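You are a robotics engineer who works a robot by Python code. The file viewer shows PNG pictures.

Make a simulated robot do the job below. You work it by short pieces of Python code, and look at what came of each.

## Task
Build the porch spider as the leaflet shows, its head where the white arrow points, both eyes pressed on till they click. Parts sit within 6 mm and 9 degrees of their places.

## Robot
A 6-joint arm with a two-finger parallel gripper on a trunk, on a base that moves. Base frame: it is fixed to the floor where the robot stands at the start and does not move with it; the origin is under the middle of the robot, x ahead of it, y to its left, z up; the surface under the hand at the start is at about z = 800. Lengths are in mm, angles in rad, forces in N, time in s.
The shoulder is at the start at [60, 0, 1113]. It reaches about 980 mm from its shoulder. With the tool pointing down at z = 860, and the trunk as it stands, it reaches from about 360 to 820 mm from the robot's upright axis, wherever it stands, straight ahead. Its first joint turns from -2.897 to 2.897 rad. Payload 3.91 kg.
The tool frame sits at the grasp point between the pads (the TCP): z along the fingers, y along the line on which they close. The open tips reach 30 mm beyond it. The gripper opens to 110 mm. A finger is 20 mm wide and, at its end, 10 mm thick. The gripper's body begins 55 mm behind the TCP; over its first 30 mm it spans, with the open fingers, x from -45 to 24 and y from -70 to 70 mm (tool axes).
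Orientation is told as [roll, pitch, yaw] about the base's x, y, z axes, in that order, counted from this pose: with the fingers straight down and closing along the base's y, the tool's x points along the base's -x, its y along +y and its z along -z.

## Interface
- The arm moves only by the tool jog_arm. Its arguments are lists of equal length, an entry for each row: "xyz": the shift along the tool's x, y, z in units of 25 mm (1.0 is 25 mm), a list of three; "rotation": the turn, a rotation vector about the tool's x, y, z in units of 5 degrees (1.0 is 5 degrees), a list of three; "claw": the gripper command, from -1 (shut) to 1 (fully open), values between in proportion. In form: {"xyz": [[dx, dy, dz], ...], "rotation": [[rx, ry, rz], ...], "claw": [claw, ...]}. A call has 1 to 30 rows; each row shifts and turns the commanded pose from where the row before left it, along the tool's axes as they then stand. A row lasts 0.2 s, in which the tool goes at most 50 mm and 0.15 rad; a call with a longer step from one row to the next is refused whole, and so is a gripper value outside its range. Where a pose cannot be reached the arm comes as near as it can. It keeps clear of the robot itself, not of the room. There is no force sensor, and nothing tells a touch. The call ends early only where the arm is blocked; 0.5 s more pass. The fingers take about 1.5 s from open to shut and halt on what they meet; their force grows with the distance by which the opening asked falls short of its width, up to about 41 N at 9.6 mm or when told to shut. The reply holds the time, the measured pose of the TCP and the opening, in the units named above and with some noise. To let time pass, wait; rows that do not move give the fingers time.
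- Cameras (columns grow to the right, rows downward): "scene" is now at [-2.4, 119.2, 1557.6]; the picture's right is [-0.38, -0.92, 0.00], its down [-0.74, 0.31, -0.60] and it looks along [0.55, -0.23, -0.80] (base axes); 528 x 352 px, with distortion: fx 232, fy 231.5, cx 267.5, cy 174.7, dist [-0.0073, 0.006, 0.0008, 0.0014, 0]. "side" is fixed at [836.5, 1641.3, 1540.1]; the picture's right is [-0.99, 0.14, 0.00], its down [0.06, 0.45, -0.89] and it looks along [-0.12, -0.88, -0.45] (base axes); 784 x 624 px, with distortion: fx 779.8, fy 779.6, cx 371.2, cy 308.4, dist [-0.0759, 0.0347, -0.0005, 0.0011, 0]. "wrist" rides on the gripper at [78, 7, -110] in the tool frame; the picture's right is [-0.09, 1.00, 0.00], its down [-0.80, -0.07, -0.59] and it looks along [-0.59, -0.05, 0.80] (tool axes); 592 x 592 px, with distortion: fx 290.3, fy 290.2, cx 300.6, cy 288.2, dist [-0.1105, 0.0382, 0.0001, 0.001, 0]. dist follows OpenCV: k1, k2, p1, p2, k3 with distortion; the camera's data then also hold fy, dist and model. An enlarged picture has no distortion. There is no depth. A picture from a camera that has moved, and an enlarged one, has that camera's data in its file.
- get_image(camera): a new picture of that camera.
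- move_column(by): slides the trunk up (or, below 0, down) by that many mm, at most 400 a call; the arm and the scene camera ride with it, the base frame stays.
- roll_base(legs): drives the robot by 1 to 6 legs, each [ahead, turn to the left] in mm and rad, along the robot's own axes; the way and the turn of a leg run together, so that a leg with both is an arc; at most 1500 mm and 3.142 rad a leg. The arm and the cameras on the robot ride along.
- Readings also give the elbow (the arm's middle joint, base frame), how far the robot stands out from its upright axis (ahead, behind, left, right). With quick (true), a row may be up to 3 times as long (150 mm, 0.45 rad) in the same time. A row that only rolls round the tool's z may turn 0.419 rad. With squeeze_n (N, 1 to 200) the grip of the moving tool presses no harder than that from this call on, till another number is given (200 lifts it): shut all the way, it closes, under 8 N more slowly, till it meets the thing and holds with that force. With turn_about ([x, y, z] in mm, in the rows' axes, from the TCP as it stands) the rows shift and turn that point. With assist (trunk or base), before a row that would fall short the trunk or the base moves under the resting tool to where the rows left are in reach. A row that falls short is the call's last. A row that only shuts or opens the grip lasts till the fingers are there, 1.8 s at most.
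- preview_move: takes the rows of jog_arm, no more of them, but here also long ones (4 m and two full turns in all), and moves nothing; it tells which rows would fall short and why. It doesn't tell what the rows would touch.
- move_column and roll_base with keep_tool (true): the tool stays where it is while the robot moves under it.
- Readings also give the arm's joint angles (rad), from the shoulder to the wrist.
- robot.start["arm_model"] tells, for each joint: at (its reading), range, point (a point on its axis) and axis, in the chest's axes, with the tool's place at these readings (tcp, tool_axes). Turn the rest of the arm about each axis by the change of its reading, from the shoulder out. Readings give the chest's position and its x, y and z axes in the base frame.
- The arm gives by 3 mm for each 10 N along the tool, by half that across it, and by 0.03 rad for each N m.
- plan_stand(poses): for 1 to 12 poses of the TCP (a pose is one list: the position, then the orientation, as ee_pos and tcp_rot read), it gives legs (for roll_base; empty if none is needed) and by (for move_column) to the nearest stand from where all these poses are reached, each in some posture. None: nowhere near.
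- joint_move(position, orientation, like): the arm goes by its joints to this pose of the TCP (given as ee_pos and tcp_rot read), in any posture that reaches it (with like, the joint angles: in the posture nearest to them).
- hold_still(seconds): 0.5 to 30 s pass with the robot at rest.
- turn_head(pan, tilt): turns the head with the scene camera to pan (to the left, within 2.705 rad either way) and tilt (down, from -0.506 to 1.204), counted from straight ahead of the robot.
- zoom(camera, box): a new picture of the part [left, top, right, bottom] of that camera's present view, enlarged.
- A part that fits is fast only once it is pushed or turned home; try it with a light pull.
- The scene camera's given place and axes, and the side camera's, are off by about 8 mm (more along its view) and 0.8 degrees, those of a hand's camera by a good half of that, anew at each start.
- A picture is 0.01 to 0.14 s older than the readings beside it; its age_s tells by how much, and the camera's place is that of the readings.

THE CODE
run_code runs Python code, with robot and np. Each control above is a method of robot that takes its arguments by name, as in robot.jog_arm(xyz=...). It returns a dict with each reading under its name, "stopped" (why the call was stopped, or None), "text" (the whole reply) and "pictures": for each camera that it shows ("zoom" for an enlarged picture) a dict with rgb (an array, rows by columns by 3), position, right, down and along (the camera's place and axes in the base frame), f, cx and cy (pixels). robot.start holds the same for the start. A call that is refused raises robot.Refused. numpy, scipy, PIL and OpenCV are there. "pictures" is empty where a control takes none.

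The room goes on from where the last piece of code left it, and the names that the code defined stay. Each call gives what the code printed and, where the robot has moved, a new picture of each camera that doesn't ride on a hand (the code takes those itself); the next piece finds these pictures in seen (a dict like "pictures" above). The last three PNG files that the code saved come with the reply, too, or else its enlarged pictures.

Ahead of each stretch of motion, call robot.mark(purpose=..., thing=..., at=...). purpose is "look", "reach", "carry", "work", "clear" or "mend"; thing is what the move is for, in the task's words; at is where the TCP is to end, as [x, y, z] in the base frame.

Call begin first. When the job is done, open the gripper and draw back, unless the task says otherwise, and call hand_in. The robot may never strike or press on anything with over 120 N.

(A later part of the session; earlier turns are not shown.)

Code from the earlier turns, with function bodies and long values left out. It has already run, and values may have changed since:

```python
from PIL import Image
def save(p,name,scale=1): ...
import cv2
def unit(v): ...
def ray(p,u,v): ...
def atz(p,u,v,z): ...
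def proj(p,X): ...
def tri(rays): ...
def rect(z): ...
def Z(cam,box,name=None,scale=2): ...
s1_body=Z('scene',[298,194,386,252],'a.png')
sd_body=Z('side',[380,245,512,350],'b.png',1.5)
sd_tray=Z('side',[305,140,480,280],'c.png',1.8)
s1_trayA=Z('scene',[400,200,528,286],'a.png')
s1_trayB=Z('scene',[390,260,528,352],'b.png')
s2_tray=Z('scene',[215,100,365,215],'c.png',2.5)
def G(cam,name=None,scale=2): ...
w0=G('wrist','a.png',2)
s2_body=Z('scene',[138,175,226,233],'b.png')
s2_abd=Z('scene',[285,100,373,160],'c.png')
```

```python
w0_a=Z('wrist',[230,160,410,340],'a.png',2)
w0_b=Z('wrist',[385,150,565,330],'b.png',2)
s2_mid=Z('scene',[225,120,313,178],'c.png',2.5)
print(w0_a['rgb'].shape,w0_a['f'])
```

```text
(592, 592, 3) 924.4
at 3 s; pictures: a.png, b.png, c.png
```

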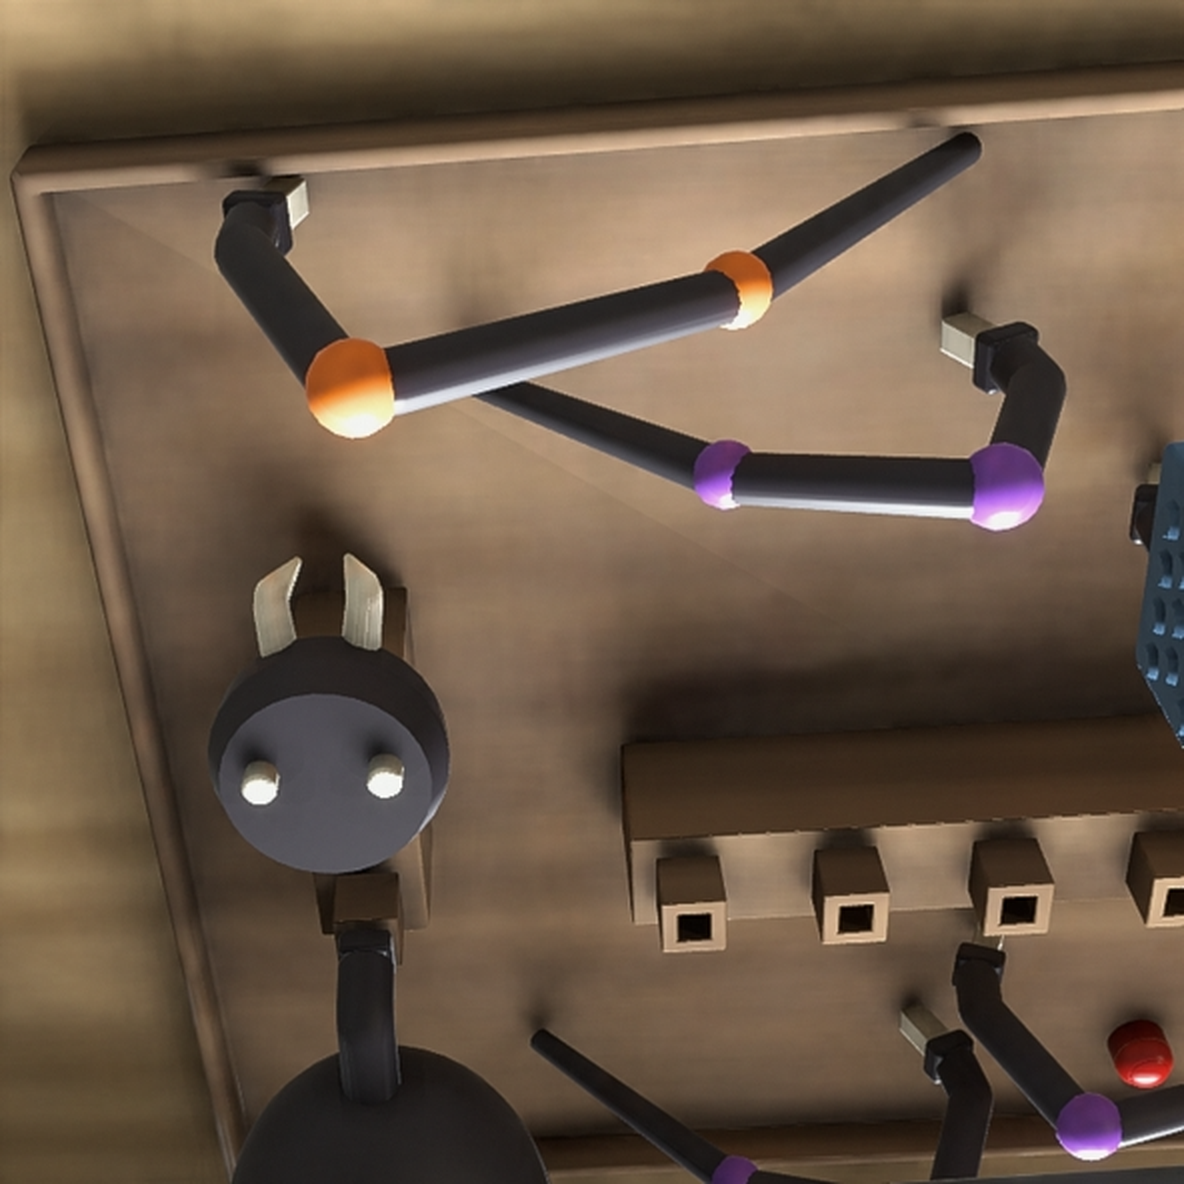

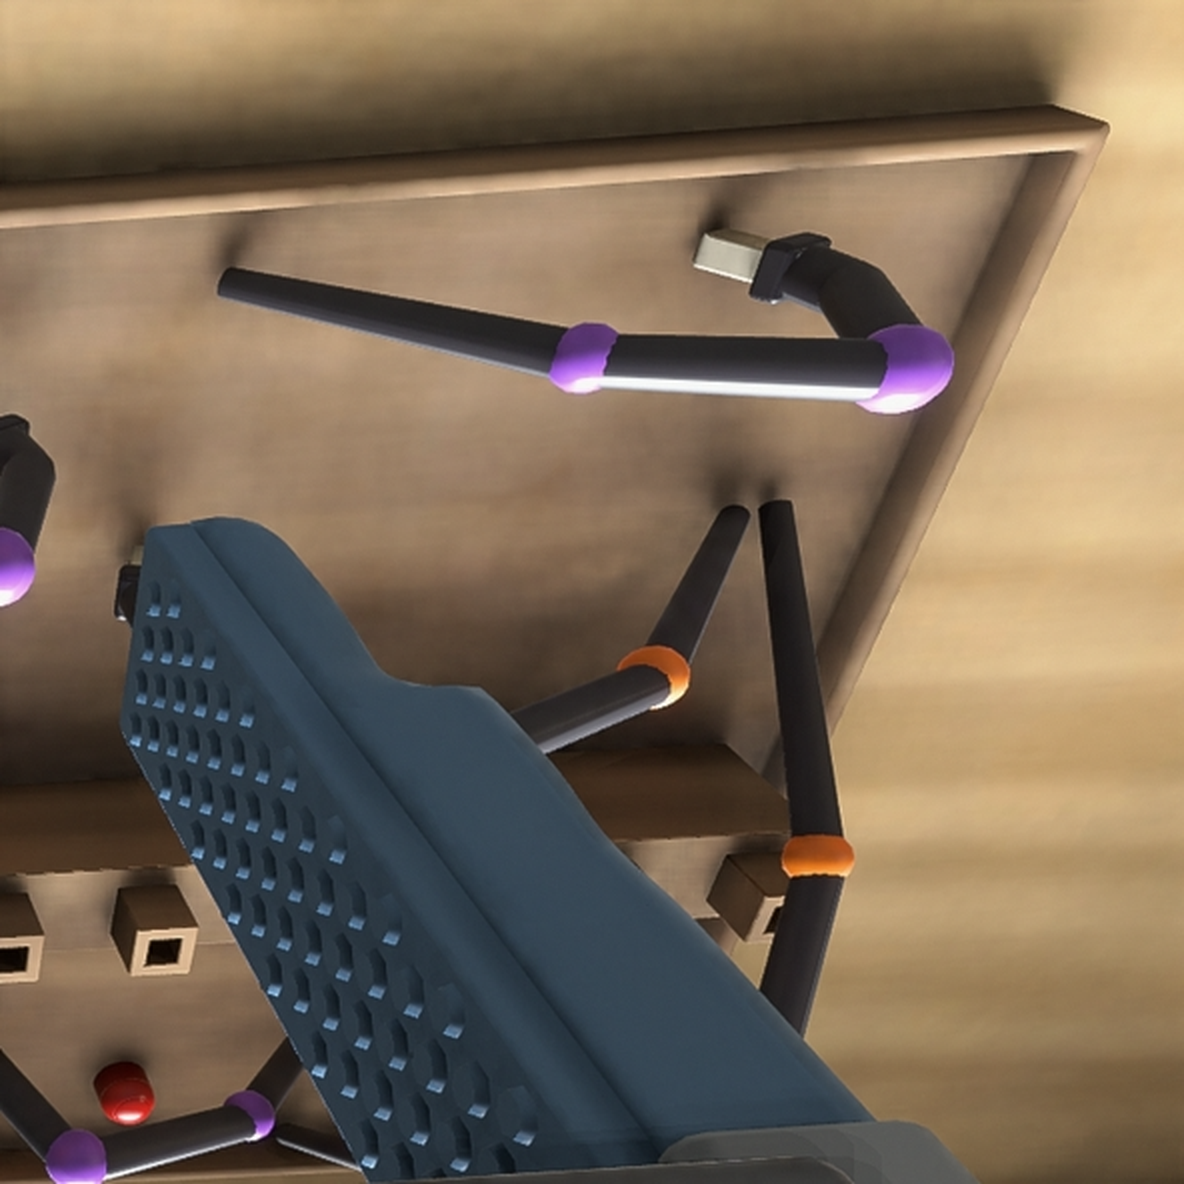

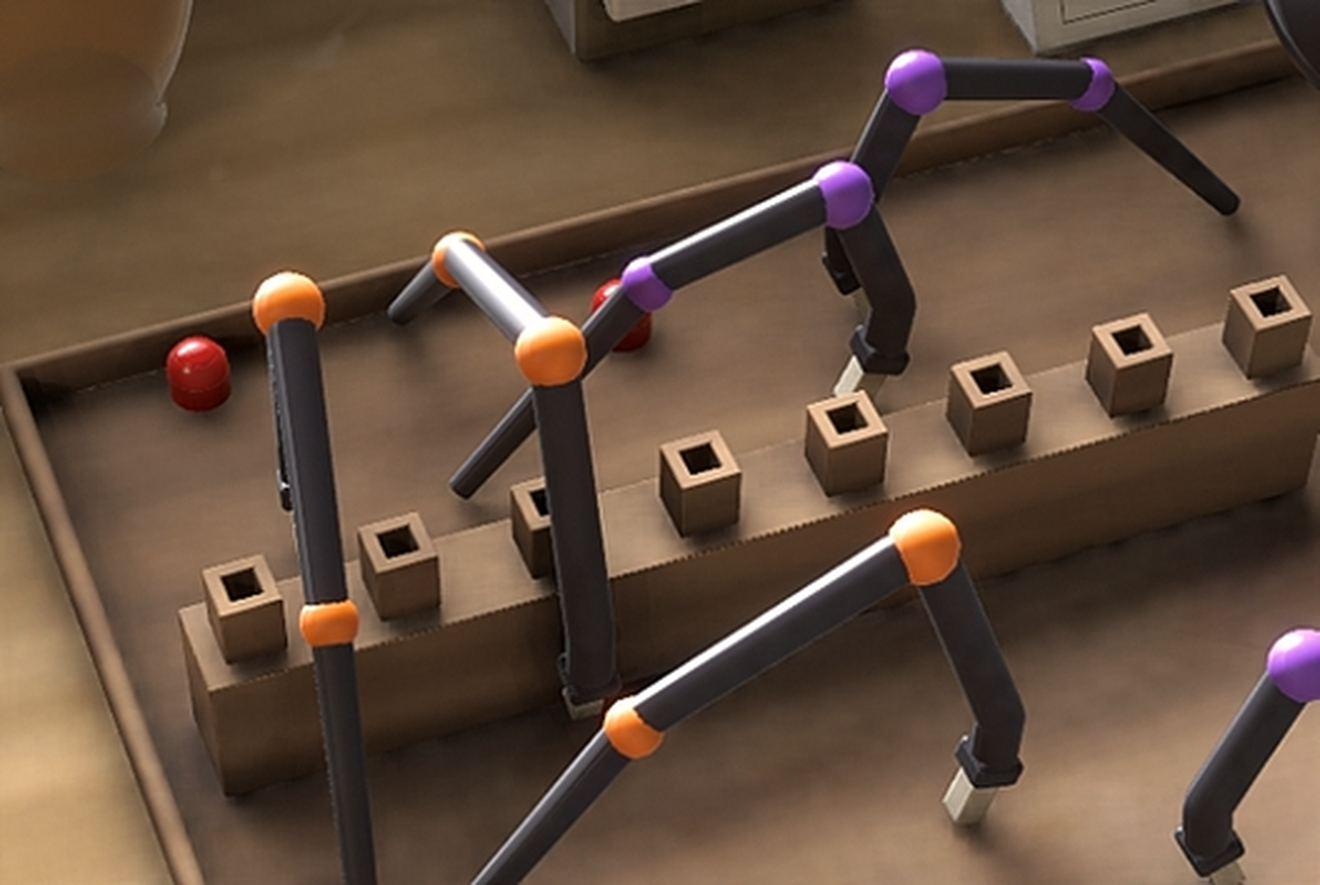

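```python
from scipy.spatial.transform import Rotation as Rot
from scipy.optimize import least_squares
OBS=[]  # (cam, pic, name, u, v, sigma)
def add(cam,p,s,d,sig=0.7):
    for k,(u,v) in d.items(): OBS.append((cam,p,k,(u+.5)/s-.5,(v+.5)/s-.5,sig))
add('scene',s1_body,2,dict(H=(418,399),B=(686,152),L1=(391,277),L2=(402,191),L3=(464,140),L4=(556,130),R1=(563,418),R2=(665,408),R3=(724,349),R4=(726,260),tip=(553,257)))
add('scene',s2_body,2,dict(H=(466,480),B=(485,108),L1=(360,419),L2=(307,355),L3=(316,268),L4=(381,190),R1=(581,384),R2=(639,305),R3=(638,216),R4=(584,158),tip=(452,285)))
add('side',sd_body,1.5,dict(H=(875,342),B=(329,323),L1=(772,393),L2=(666,421),L3=(540,415),L4=(432,380),tip=(660,247)))
add('side',sd_tray,1.8,dict(O1k=(509,562),O1a=(766,690),O2k=(619,491),O2a=(366,616),O3k=(888,414),O3a=(928,607),O4k=(1043,202),O4a=(1079,372),P1k=(1192,615),P1a=(1150,608),P2k=(975,419),P2a=(938,417),P3k=(390,483),P4k=(271,447),k1=(658,766),k2=(639,713),k3=(621,662),k7=(557,477),k8=(543,435),studL=(754,245),studR=(741,220),O1f=(971,947),O2f=(165,868),O4f=(1104,663),P1f=(1107,745),P4f=(247,581)))
add('scene',s2_mid,2.5,dict(O1k=(289,305),O1a=(329,622),O2k=(550,351),O2a=(459,259),O3k=(924,546),O3a=(635,728),P3k=(843,195),P3a=(647,284),P4k=(916,81),P4a=(1089,84),k1=(239,584),k2=(397,541),k4=(700,458),k5=(847,418),k6=(991,377),k7=(1132,339),k8=(1269,301),P3f=(460,490),O2f=(396,317),P4f=(1231,207)))
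add('scene',s2_tray,2.5,dict(P1k=(493,654),P1a=(607,641),P2k=(828,490),P2a=(923,482),O4a=(973,534),O1f=(352,660),O3f=(371,654),P1f=(703,685),O4f=(833,663)))
add('scene',s2_abd,2,dict(studL=(625,489),studR=(700,468),k8=(301,467),k7=(192,496),k6=(81,526)))
add('scene',s1_trayA,2,dict(O1k=(452,234),O1a=(306,396),O2k=(609,403),O2a=(578,295),P3k=(915,496),P3a=(694,415),O3a=(447,626),k1=(265,327),k2=(382,392),k4=(637,535),k5=(773,610),k6=(917,690),O1f=(120,578),O3f=(148,589)))
add('scene',s1_trayB,2,dict(P1k=(382,251),P1a=(528,378),O3k=(811,236),O3a=(493,128),P1f=(587,531),k4=(670,43),k5=(797,112),k6=(932,187)))
add('wrist',w0_a,2,dict(O4k=(351,388),O4a=(738,290),P2k=(1006,486),P2a=(724,474),P3k=(1089,1126),studL=(386,782),studR=(259,789),k8=(694,927),k7=(856,918),k6=(1018,910),O4f=(968,146),P4f=(539,1038)))
add('wrist',w0_b,2,dict(P1k=(904,368),P1a=(586,358),O3a=(654,678),O1a=(818,856),P3a=(249,1115),k5=(163,951),P1f=(228,282),O3f=(737,515),O1f=(776,507)))
CAL={'scene':np.zeros(6),'side':np.zeros(6),'wrist':np.zeros(6)}
def corr(p,c):
    R=np.array([p['right'],p['down'],p['along']],float).T
    U,_,Vt=np.linalg.svd(R);R=U@Vt
    q={k:v for k,v in p.items()}
    q['position']=np.array(p['position'])+R@c[:3]
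    R2=R@Rot.from_rotvec(c[3:6]).as_matrix()
    q['right'],q['down'],q['along']=R2.T
    return q
def C(cam,p): return corr(p,CAL[cam])
PTS={}
def BA(verbose=True,extra=None):
    names=sorted({o[2] for o in OBS if sum(1 for q in OBS if q[2]==o[2])>1})
    obs=[o for o in OBS if o[2] in names]
    X0=np.array([tri([ray(C(o[0],o[1]),o[3],o[4]) for o in obs if o[2]==n])[0] for n in names])
    groups={}
    for o in obs: groups.setdefault(id(o[1]),[]).append(o)
    gl=[(g[0][0],g[0][1],np.array([names.index(o[2]) for o in g]),np.array([[o[3],o[4]] for o in g]),np.array([o[5] for o in g])[:,None],g) for g in groups.values()]
    cams=['scene','side','wrist']
    pri={'scene':[5,5,8,.009,.009,.009],'side':[5,5,8,.009,.009,.009],'wrist':[3,3,4,.005,.005,.005]}
    n=len(gl)
    def f(x,raw=False):
        c={k:x[6*i:6*i+6] for i,k in enumerate(cams)}; X=x[18:].reshape(-1,3)
        r=[((proj(corr(p,c[cam]),X[ix])-uv)/sg) for cam,p,ix,uv,sg,g in gl]
        if raw: return r
        r=[a.ravel() for a in r]+[c[k]/np.array(pri[k]) for k in cams]
        if extra: r.append(extra(dict(zip(names,X)),c))
        return np.concatenate(r)
    x0=np.concatenate([CAL[k] for k in cams]+[X0.ravel()])
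    s=least_squares(f,x0,loss='soft_l1',f_scale=1.5,x_scale=np.concatenate([[1,1,1,.001,.001,.001]*3,np.ones(X0.size)]))
    for i,k in enumerate(cams): CAL[k]=s.x[6*i:6*i+6].copy()
    PTS.update(dict(zip(names,s.x[18:].reshape(-1,3))))
    if verbose:
        for k in cams: print(k,CAL[k][:3].round(2),np.degrees(CAL[k][3:]).round(3))
        for r,g in zip(f(s.x,True),gl):
            print(g[0],'rms',np.sqrt((r**2).mean()).round(2),[(o[2],a.round(1).tolist()) for o,a in zip(g[5],r) if np.abs(a).max()>2.5])
    return s
np.set_printoptions(suppress=True,precision=3,linewidth=160)
s=BA()
for k,v in PTS.items(): print(k,v.round(1))
```

```text
scene [ 3.78 -5.5   7.49] [-0.403  0.028 -0.593]
side [-1.52 -2.38  4.07] [-0.307  0.041 -0.428]
wrist [1.32 1.99 6.42] [-0.515 -0.256  0.112]
scene rms 0.68 []
scene rms 0.74 []
side rms 0.16 []
side rms 0.67 [('O3a', [0.2, 3.6])]
scene rms 0.63 []
scene rms 0.65 []
scene rms 0.48 []
scene rms 0.55 []
scene rms 0.74 []
wrist rms 0.38 []
wrist rms 0.69 []
B [551.1 230.6 870. ]
H [429.7 255.3 870. ]
L1 [459.5 279.2 870.2]
L2 [486.3 290.2 870.2]
L3 [513.5 284.2 870.4]
L4 [533.7 263.7 870.3]
O1a [543.2 -25.6 891.9]
O1f [483.2 -12.1 814.7]
O1k [615.7 -42.1 927.7]
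O2a [650.8 -99.1 891.9]
O2f [711.5 -98.7 814.3]
O2k [576.1 -97.4 928.4]
O3a [485.  -83.3 892.1]
O3f [484.7 -21.9 815. ]
O3k [ 484.5 -157.7  928.2]
O4a [ 394.2 -295.6  893. ]
O4f [ 395.1 -234.5  814.9]
O4k [ 392.5 -370.2  928.2]
P1a [ 410.3 -113.5  879.1]
P1f [ 408.5 -168.9  813.6]
P1k [411.4 -57.9 897.2]
P2a [ 440.2 -297.4  878.8]
P2k [ 439.6 -241.1  897. ]
P3a [ 636.2 -147.6  878.1]
P3k [ 631.8 -203.5  896.3]
P4f [ 663.8 -351.5  811.9]
P4k [ 665.3 -240.6  896.6]
R1 [450.3 221.3 867. ]
R2 [464.5 200.4 875.3]
R3 [492.7 195.  875.3]
R4 [520.8 206.1 873.2]
k1 [576.6 -11.9 875.7]
k2 [575.8 -53.9 875.5]
k4 [ 573.4 -137.8  875.7]
k5 [ 573.7 -180.1  874.5]
k6 [ 572.9 -222.2  874.6]
k7 [ 571.3 -263.9  875. ]
k8 [ 570.3 -305.7  875. ]
studL [ 489.6 -375.7  914.7]
studR [ 489.  -404.   914.6]
tip [478.3 244.7 891.5]
at 3 s; pictures: none, as the robot has not moved
```

```python
sd_1=Z('side',[325,190,435,272],'a.png',2)
sd_2=Z('side',[312,140,422,215],'b.png',2)
s2_3=Z('scene',[250,145,338,203],'c.png',3)
print(sd_1['f'],sd_2['f'],s2_3['f'])
```

```text
5547.3 5534.2 1392.3
at 3 s; pictures: a.png, b.png, c.png
```

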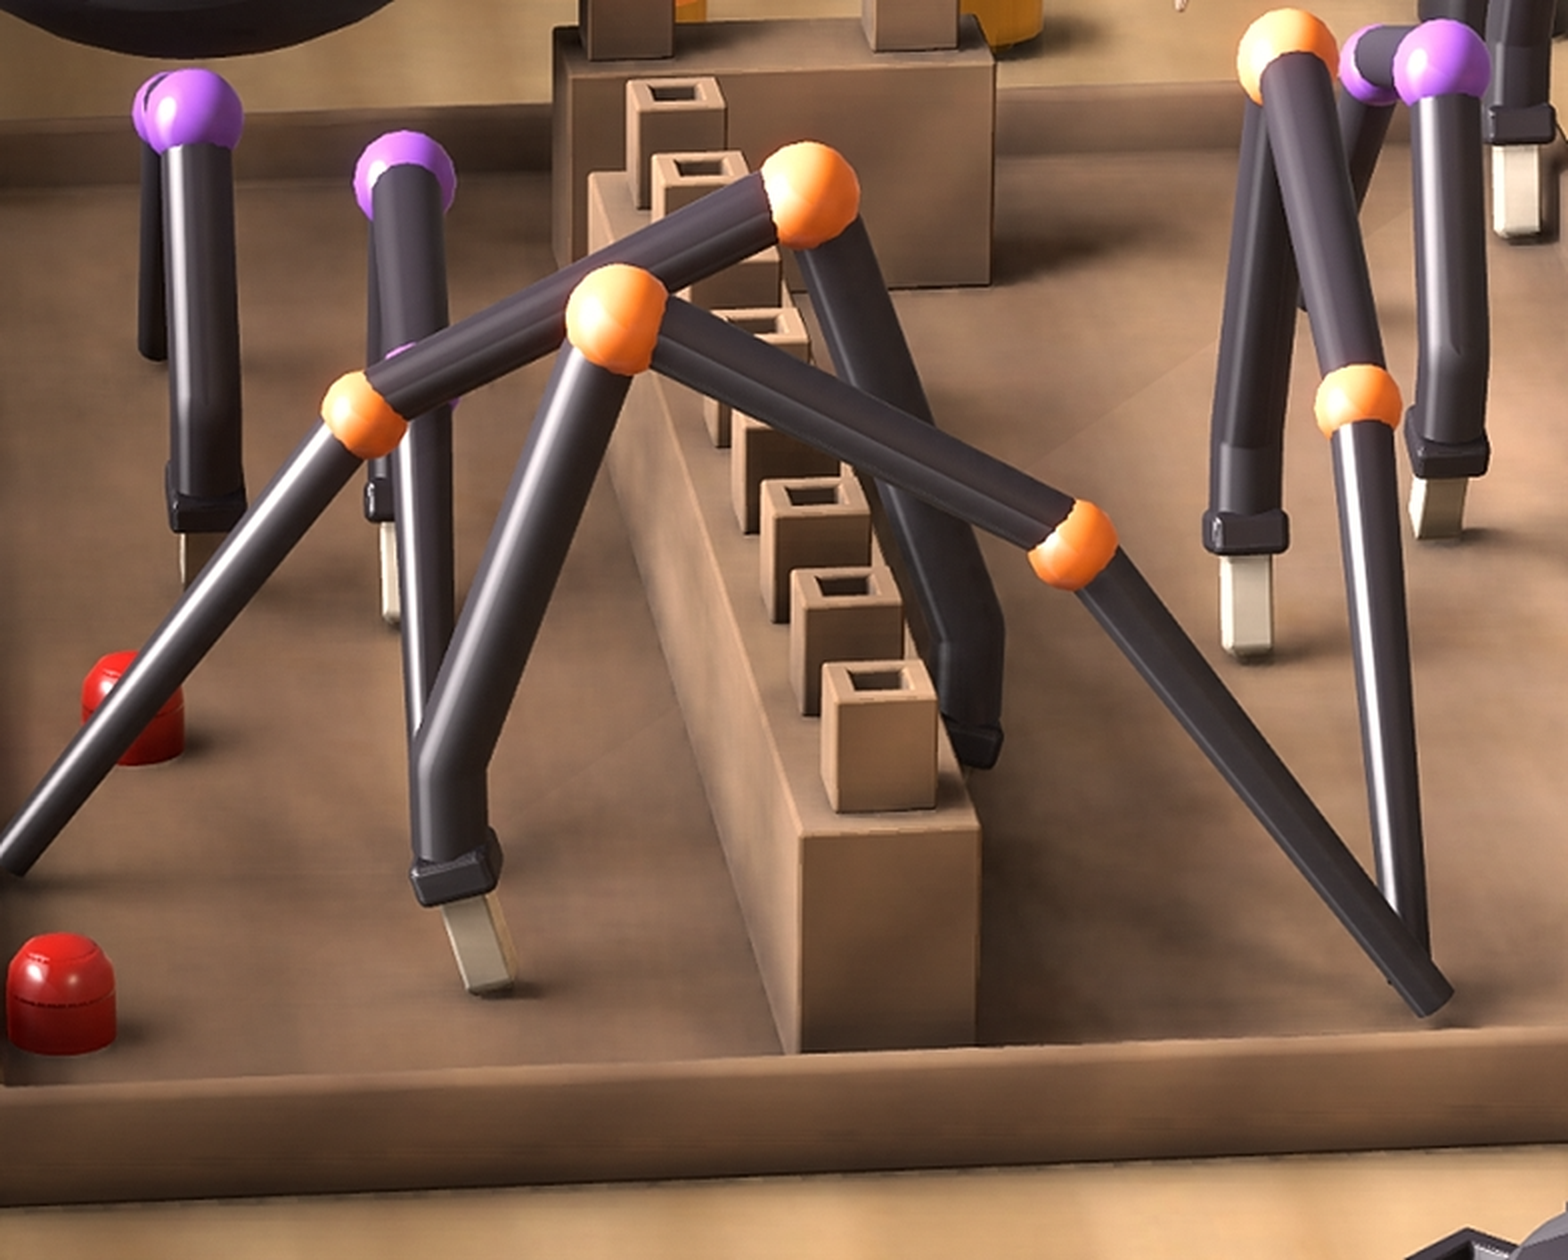

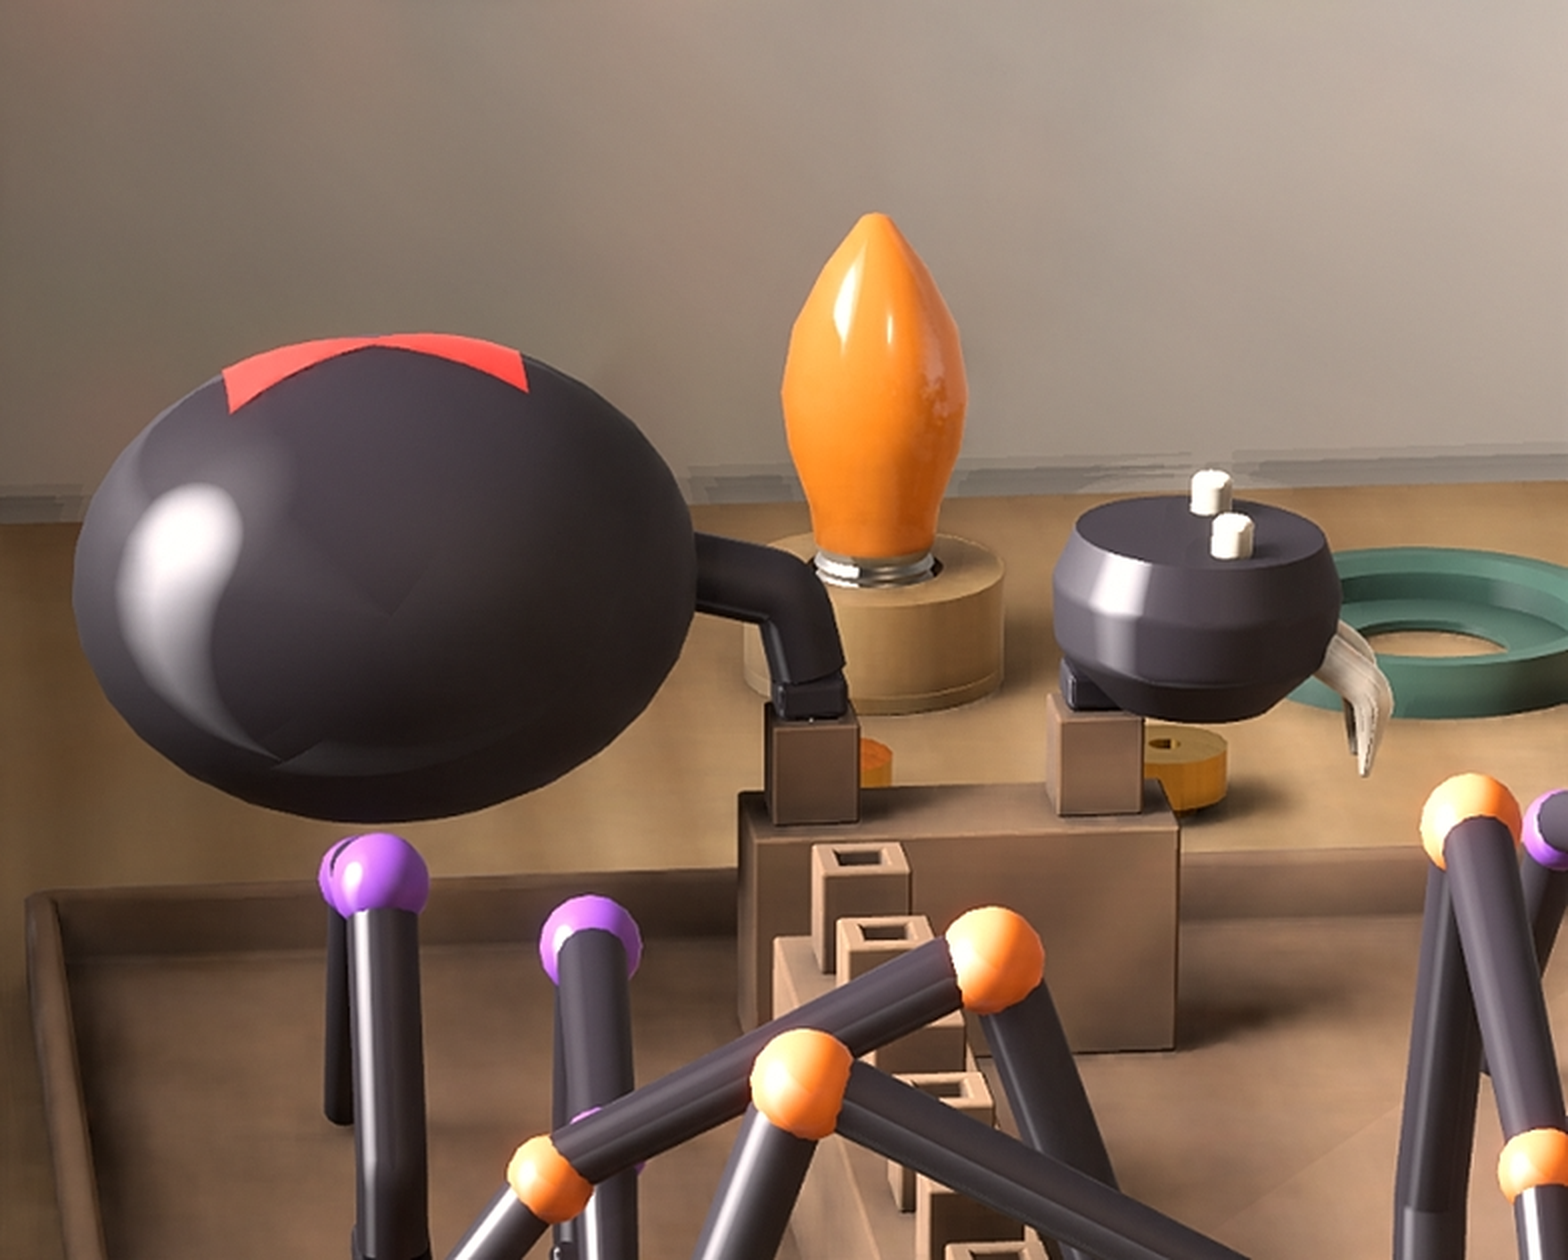

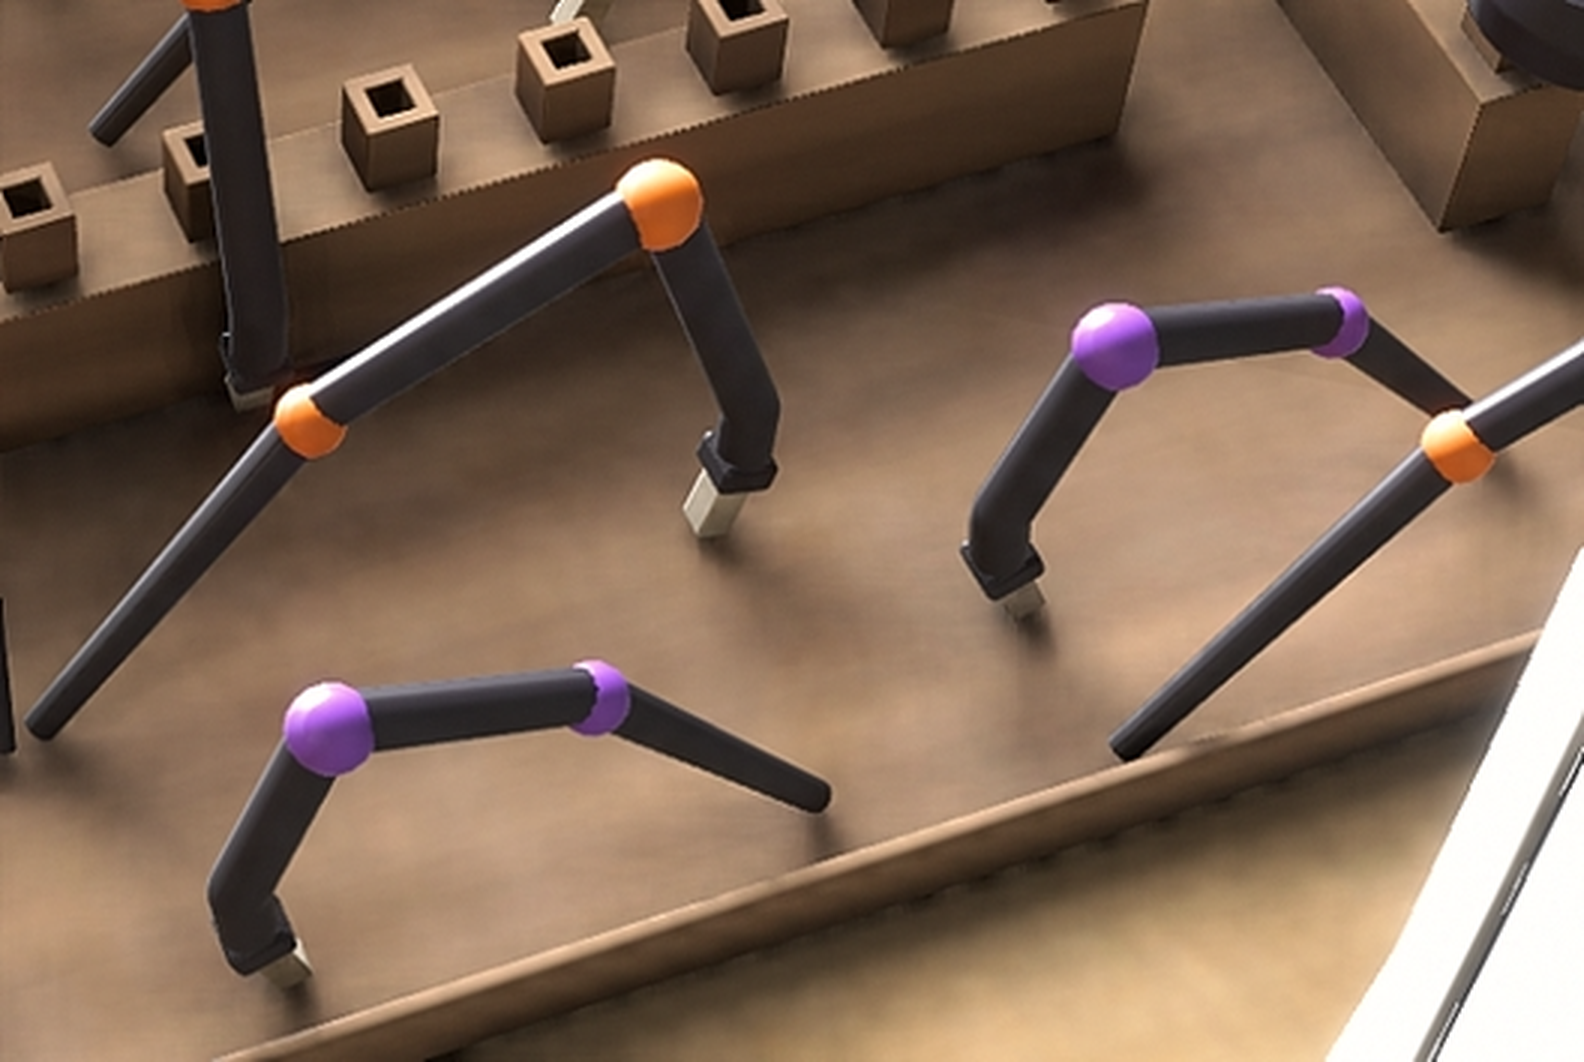

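```python
def ortho(p,o,e1,e2,r1,r2,s=6,grid=10,gain=1.0,gamma=1.0):
    a=np.arange(r1[0],r1[1],1/s); b=np.arange(r2[1],r2[0],-1/s)
    A,B=np.meshgrid(a,b)
    X=np.array(o,float)+A[...,None]*np.array(e1,float)+B[...,None]*np.array(e2,float)
    uv=proj(p,X.reshape(-1,3)).reshape(A.shape+(2,)).astype(np.float32)
    im=cv2.remap(p['rgb'].astype(np.uint8),uv[...,0],uv[...,1],cv2.INTER_CUBIC)
    im=(255*((im/255.*gain).clip(0,1))**gamma).astype(np.uint8)
    if grid:
        ov=im.copy()
        for x in np.arange(np.ceil(r1[0]/grid)*grid,r1[1],grid):
            u=int(round((x-r1[0])*s)); cv2.line(ov,(u,0),(u,im.shape[0]),(0,255,255),1)
        for y in np.arange(np.ceil(r2[0]/grid)*grid,r2[1],grid):
            v=int(round((r2[1]-y)*s)); cv2.line(ov,(0,v),(im.shape[1],v),(0,255,255),1)
        im=cv2.addWeighted(im,.7,ov,.3,0)
        for x in np.arange(np.ceil(r1[0]/grid)*grid,r1[1],grid):
            cv2.putText(im,'%g'%x,(int((x-r1[0])*s)+2,12),0,.4,(255,255,0),1)
        for y in np.arange(np.ceil(r2[0]/grid)*grid,r2[1],grid):
            cv2.putText(im,'%g'%y,(2,int((r2[1]-y)*s)-2),0,.4,(255,255,0),1)
    return im
def sv(im,name): Image.fromarray(im).save(name)
EZ=np.array([0,0,1.])
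def hdir(a,b): d=np.array(b)-np.array(a); d[2]=0; return unit(d)
K=PTS['O1k'];e=hdir(K,PTS['O1f'])
sv(ortho(C('side',sd_1),[K[0],K[1],0],e,EZ,(-50,150),(800,945),s=7,gamma=.7),'a.png')
K=PTS['P1k'];e=hdir(K,PTS['P1f'])
sv(ortho(C('scene',s2_3),[K[0],K[1],0],e,EZ,(-50,130),(795,915),s=7,gamma=.7),'b.png')
sv(ortho(C('side',sd_2),[0,-390,0],[1,0,0],EZ,(440,690),(850,970),s=6,gamma=.7),'c.png')
```

```text
at 3 s; pictures: a.png, b.png, c.png
```

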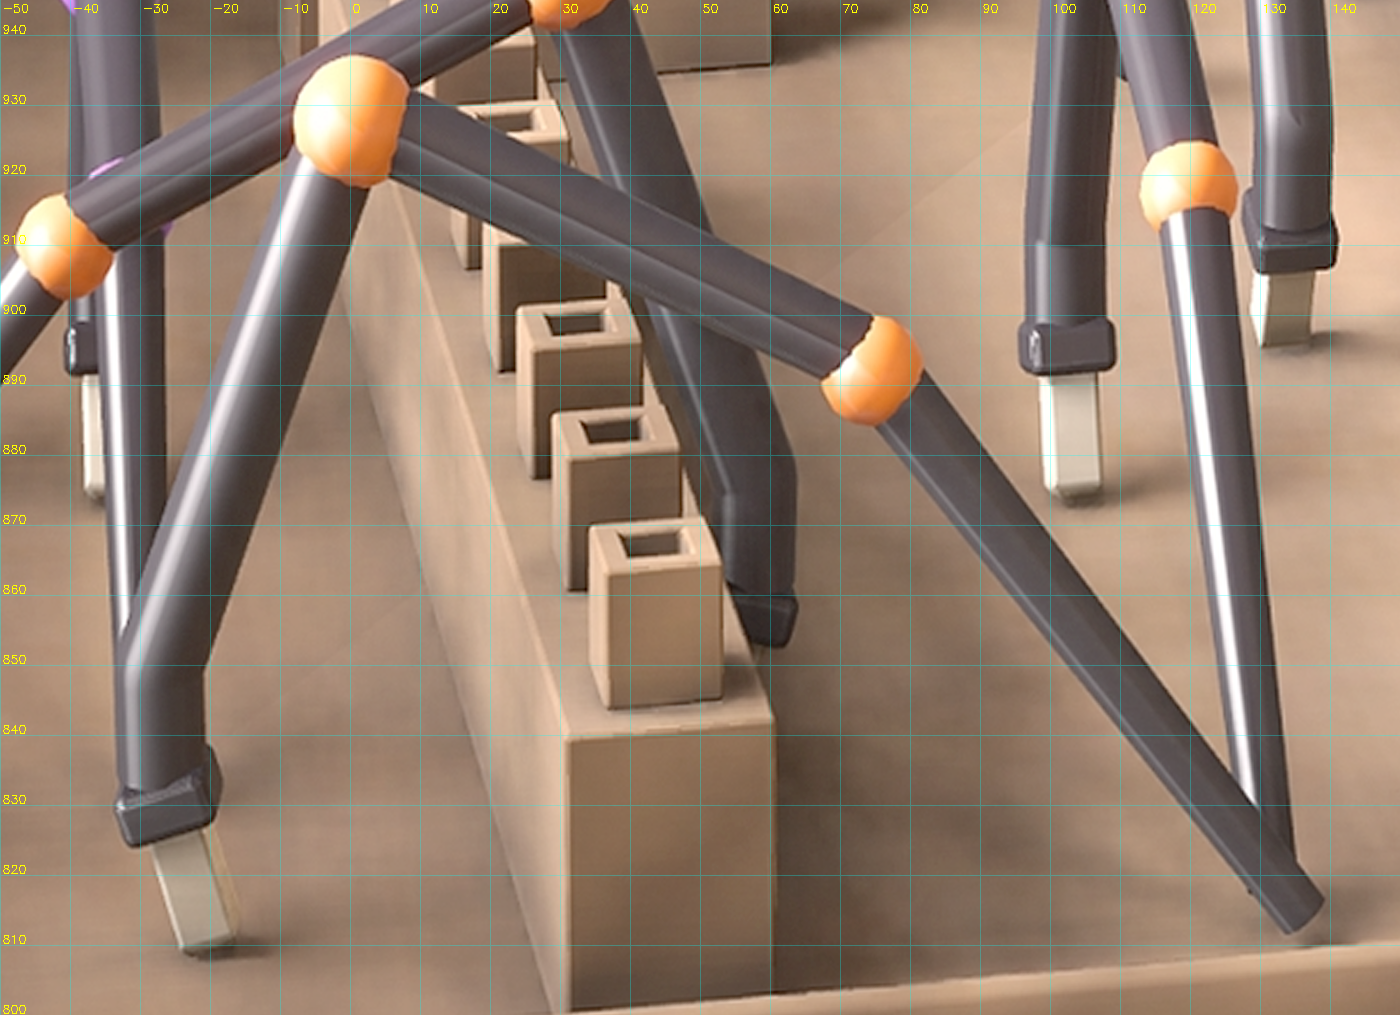

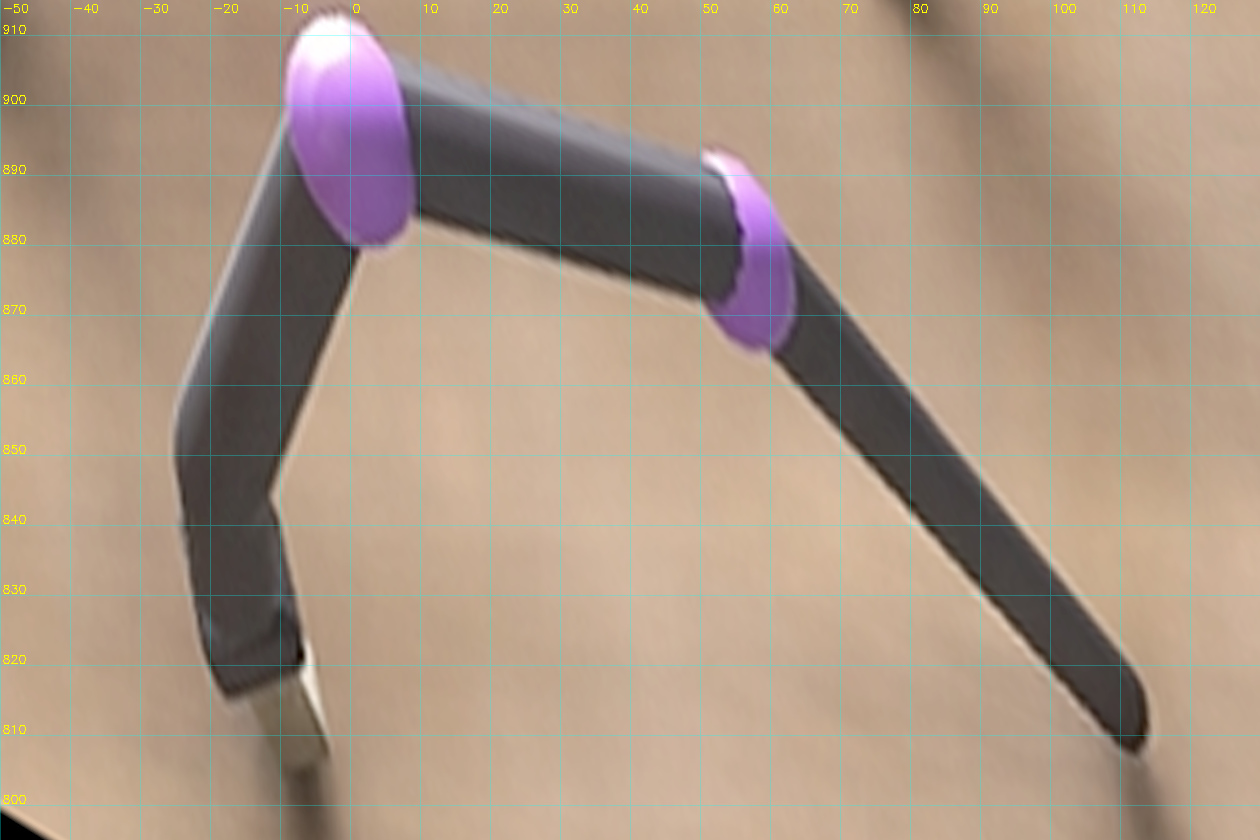

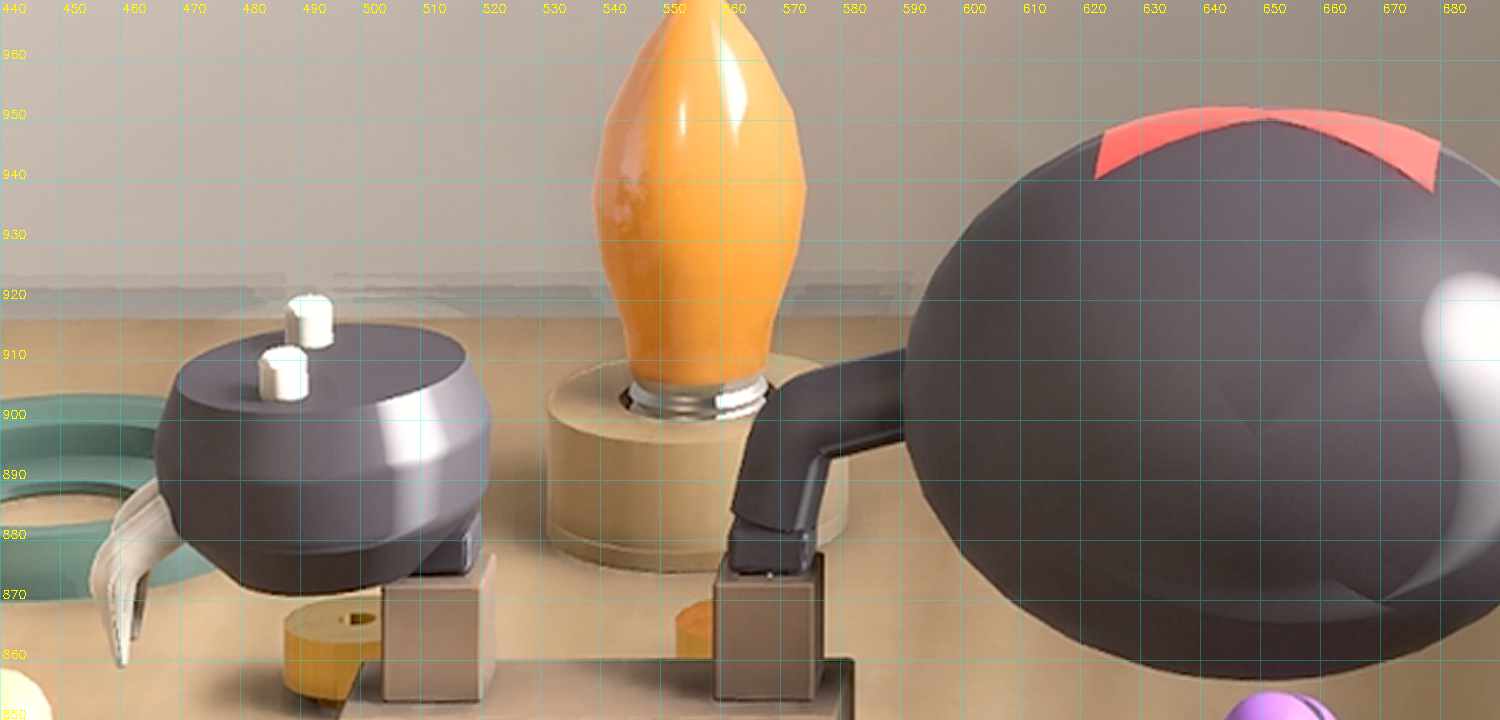

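```python
sd_h=Z('side',[400,0,540,112])
p=C('side',sd_h)
sv(ortho(p,[333.4,-344.3,1143.2],[-1,0,0],EZ,(-90,140),(-50,230),s=4,gamma=.8),'a.png')
sd_e=Z('side',[300,215,380,279],'b.png',1.5)
s2_e=Z('scene',[222,112,310,170],'c.png',2.5)
```

```text
at 3 s; pictures: a.png, b.png, c.png
```

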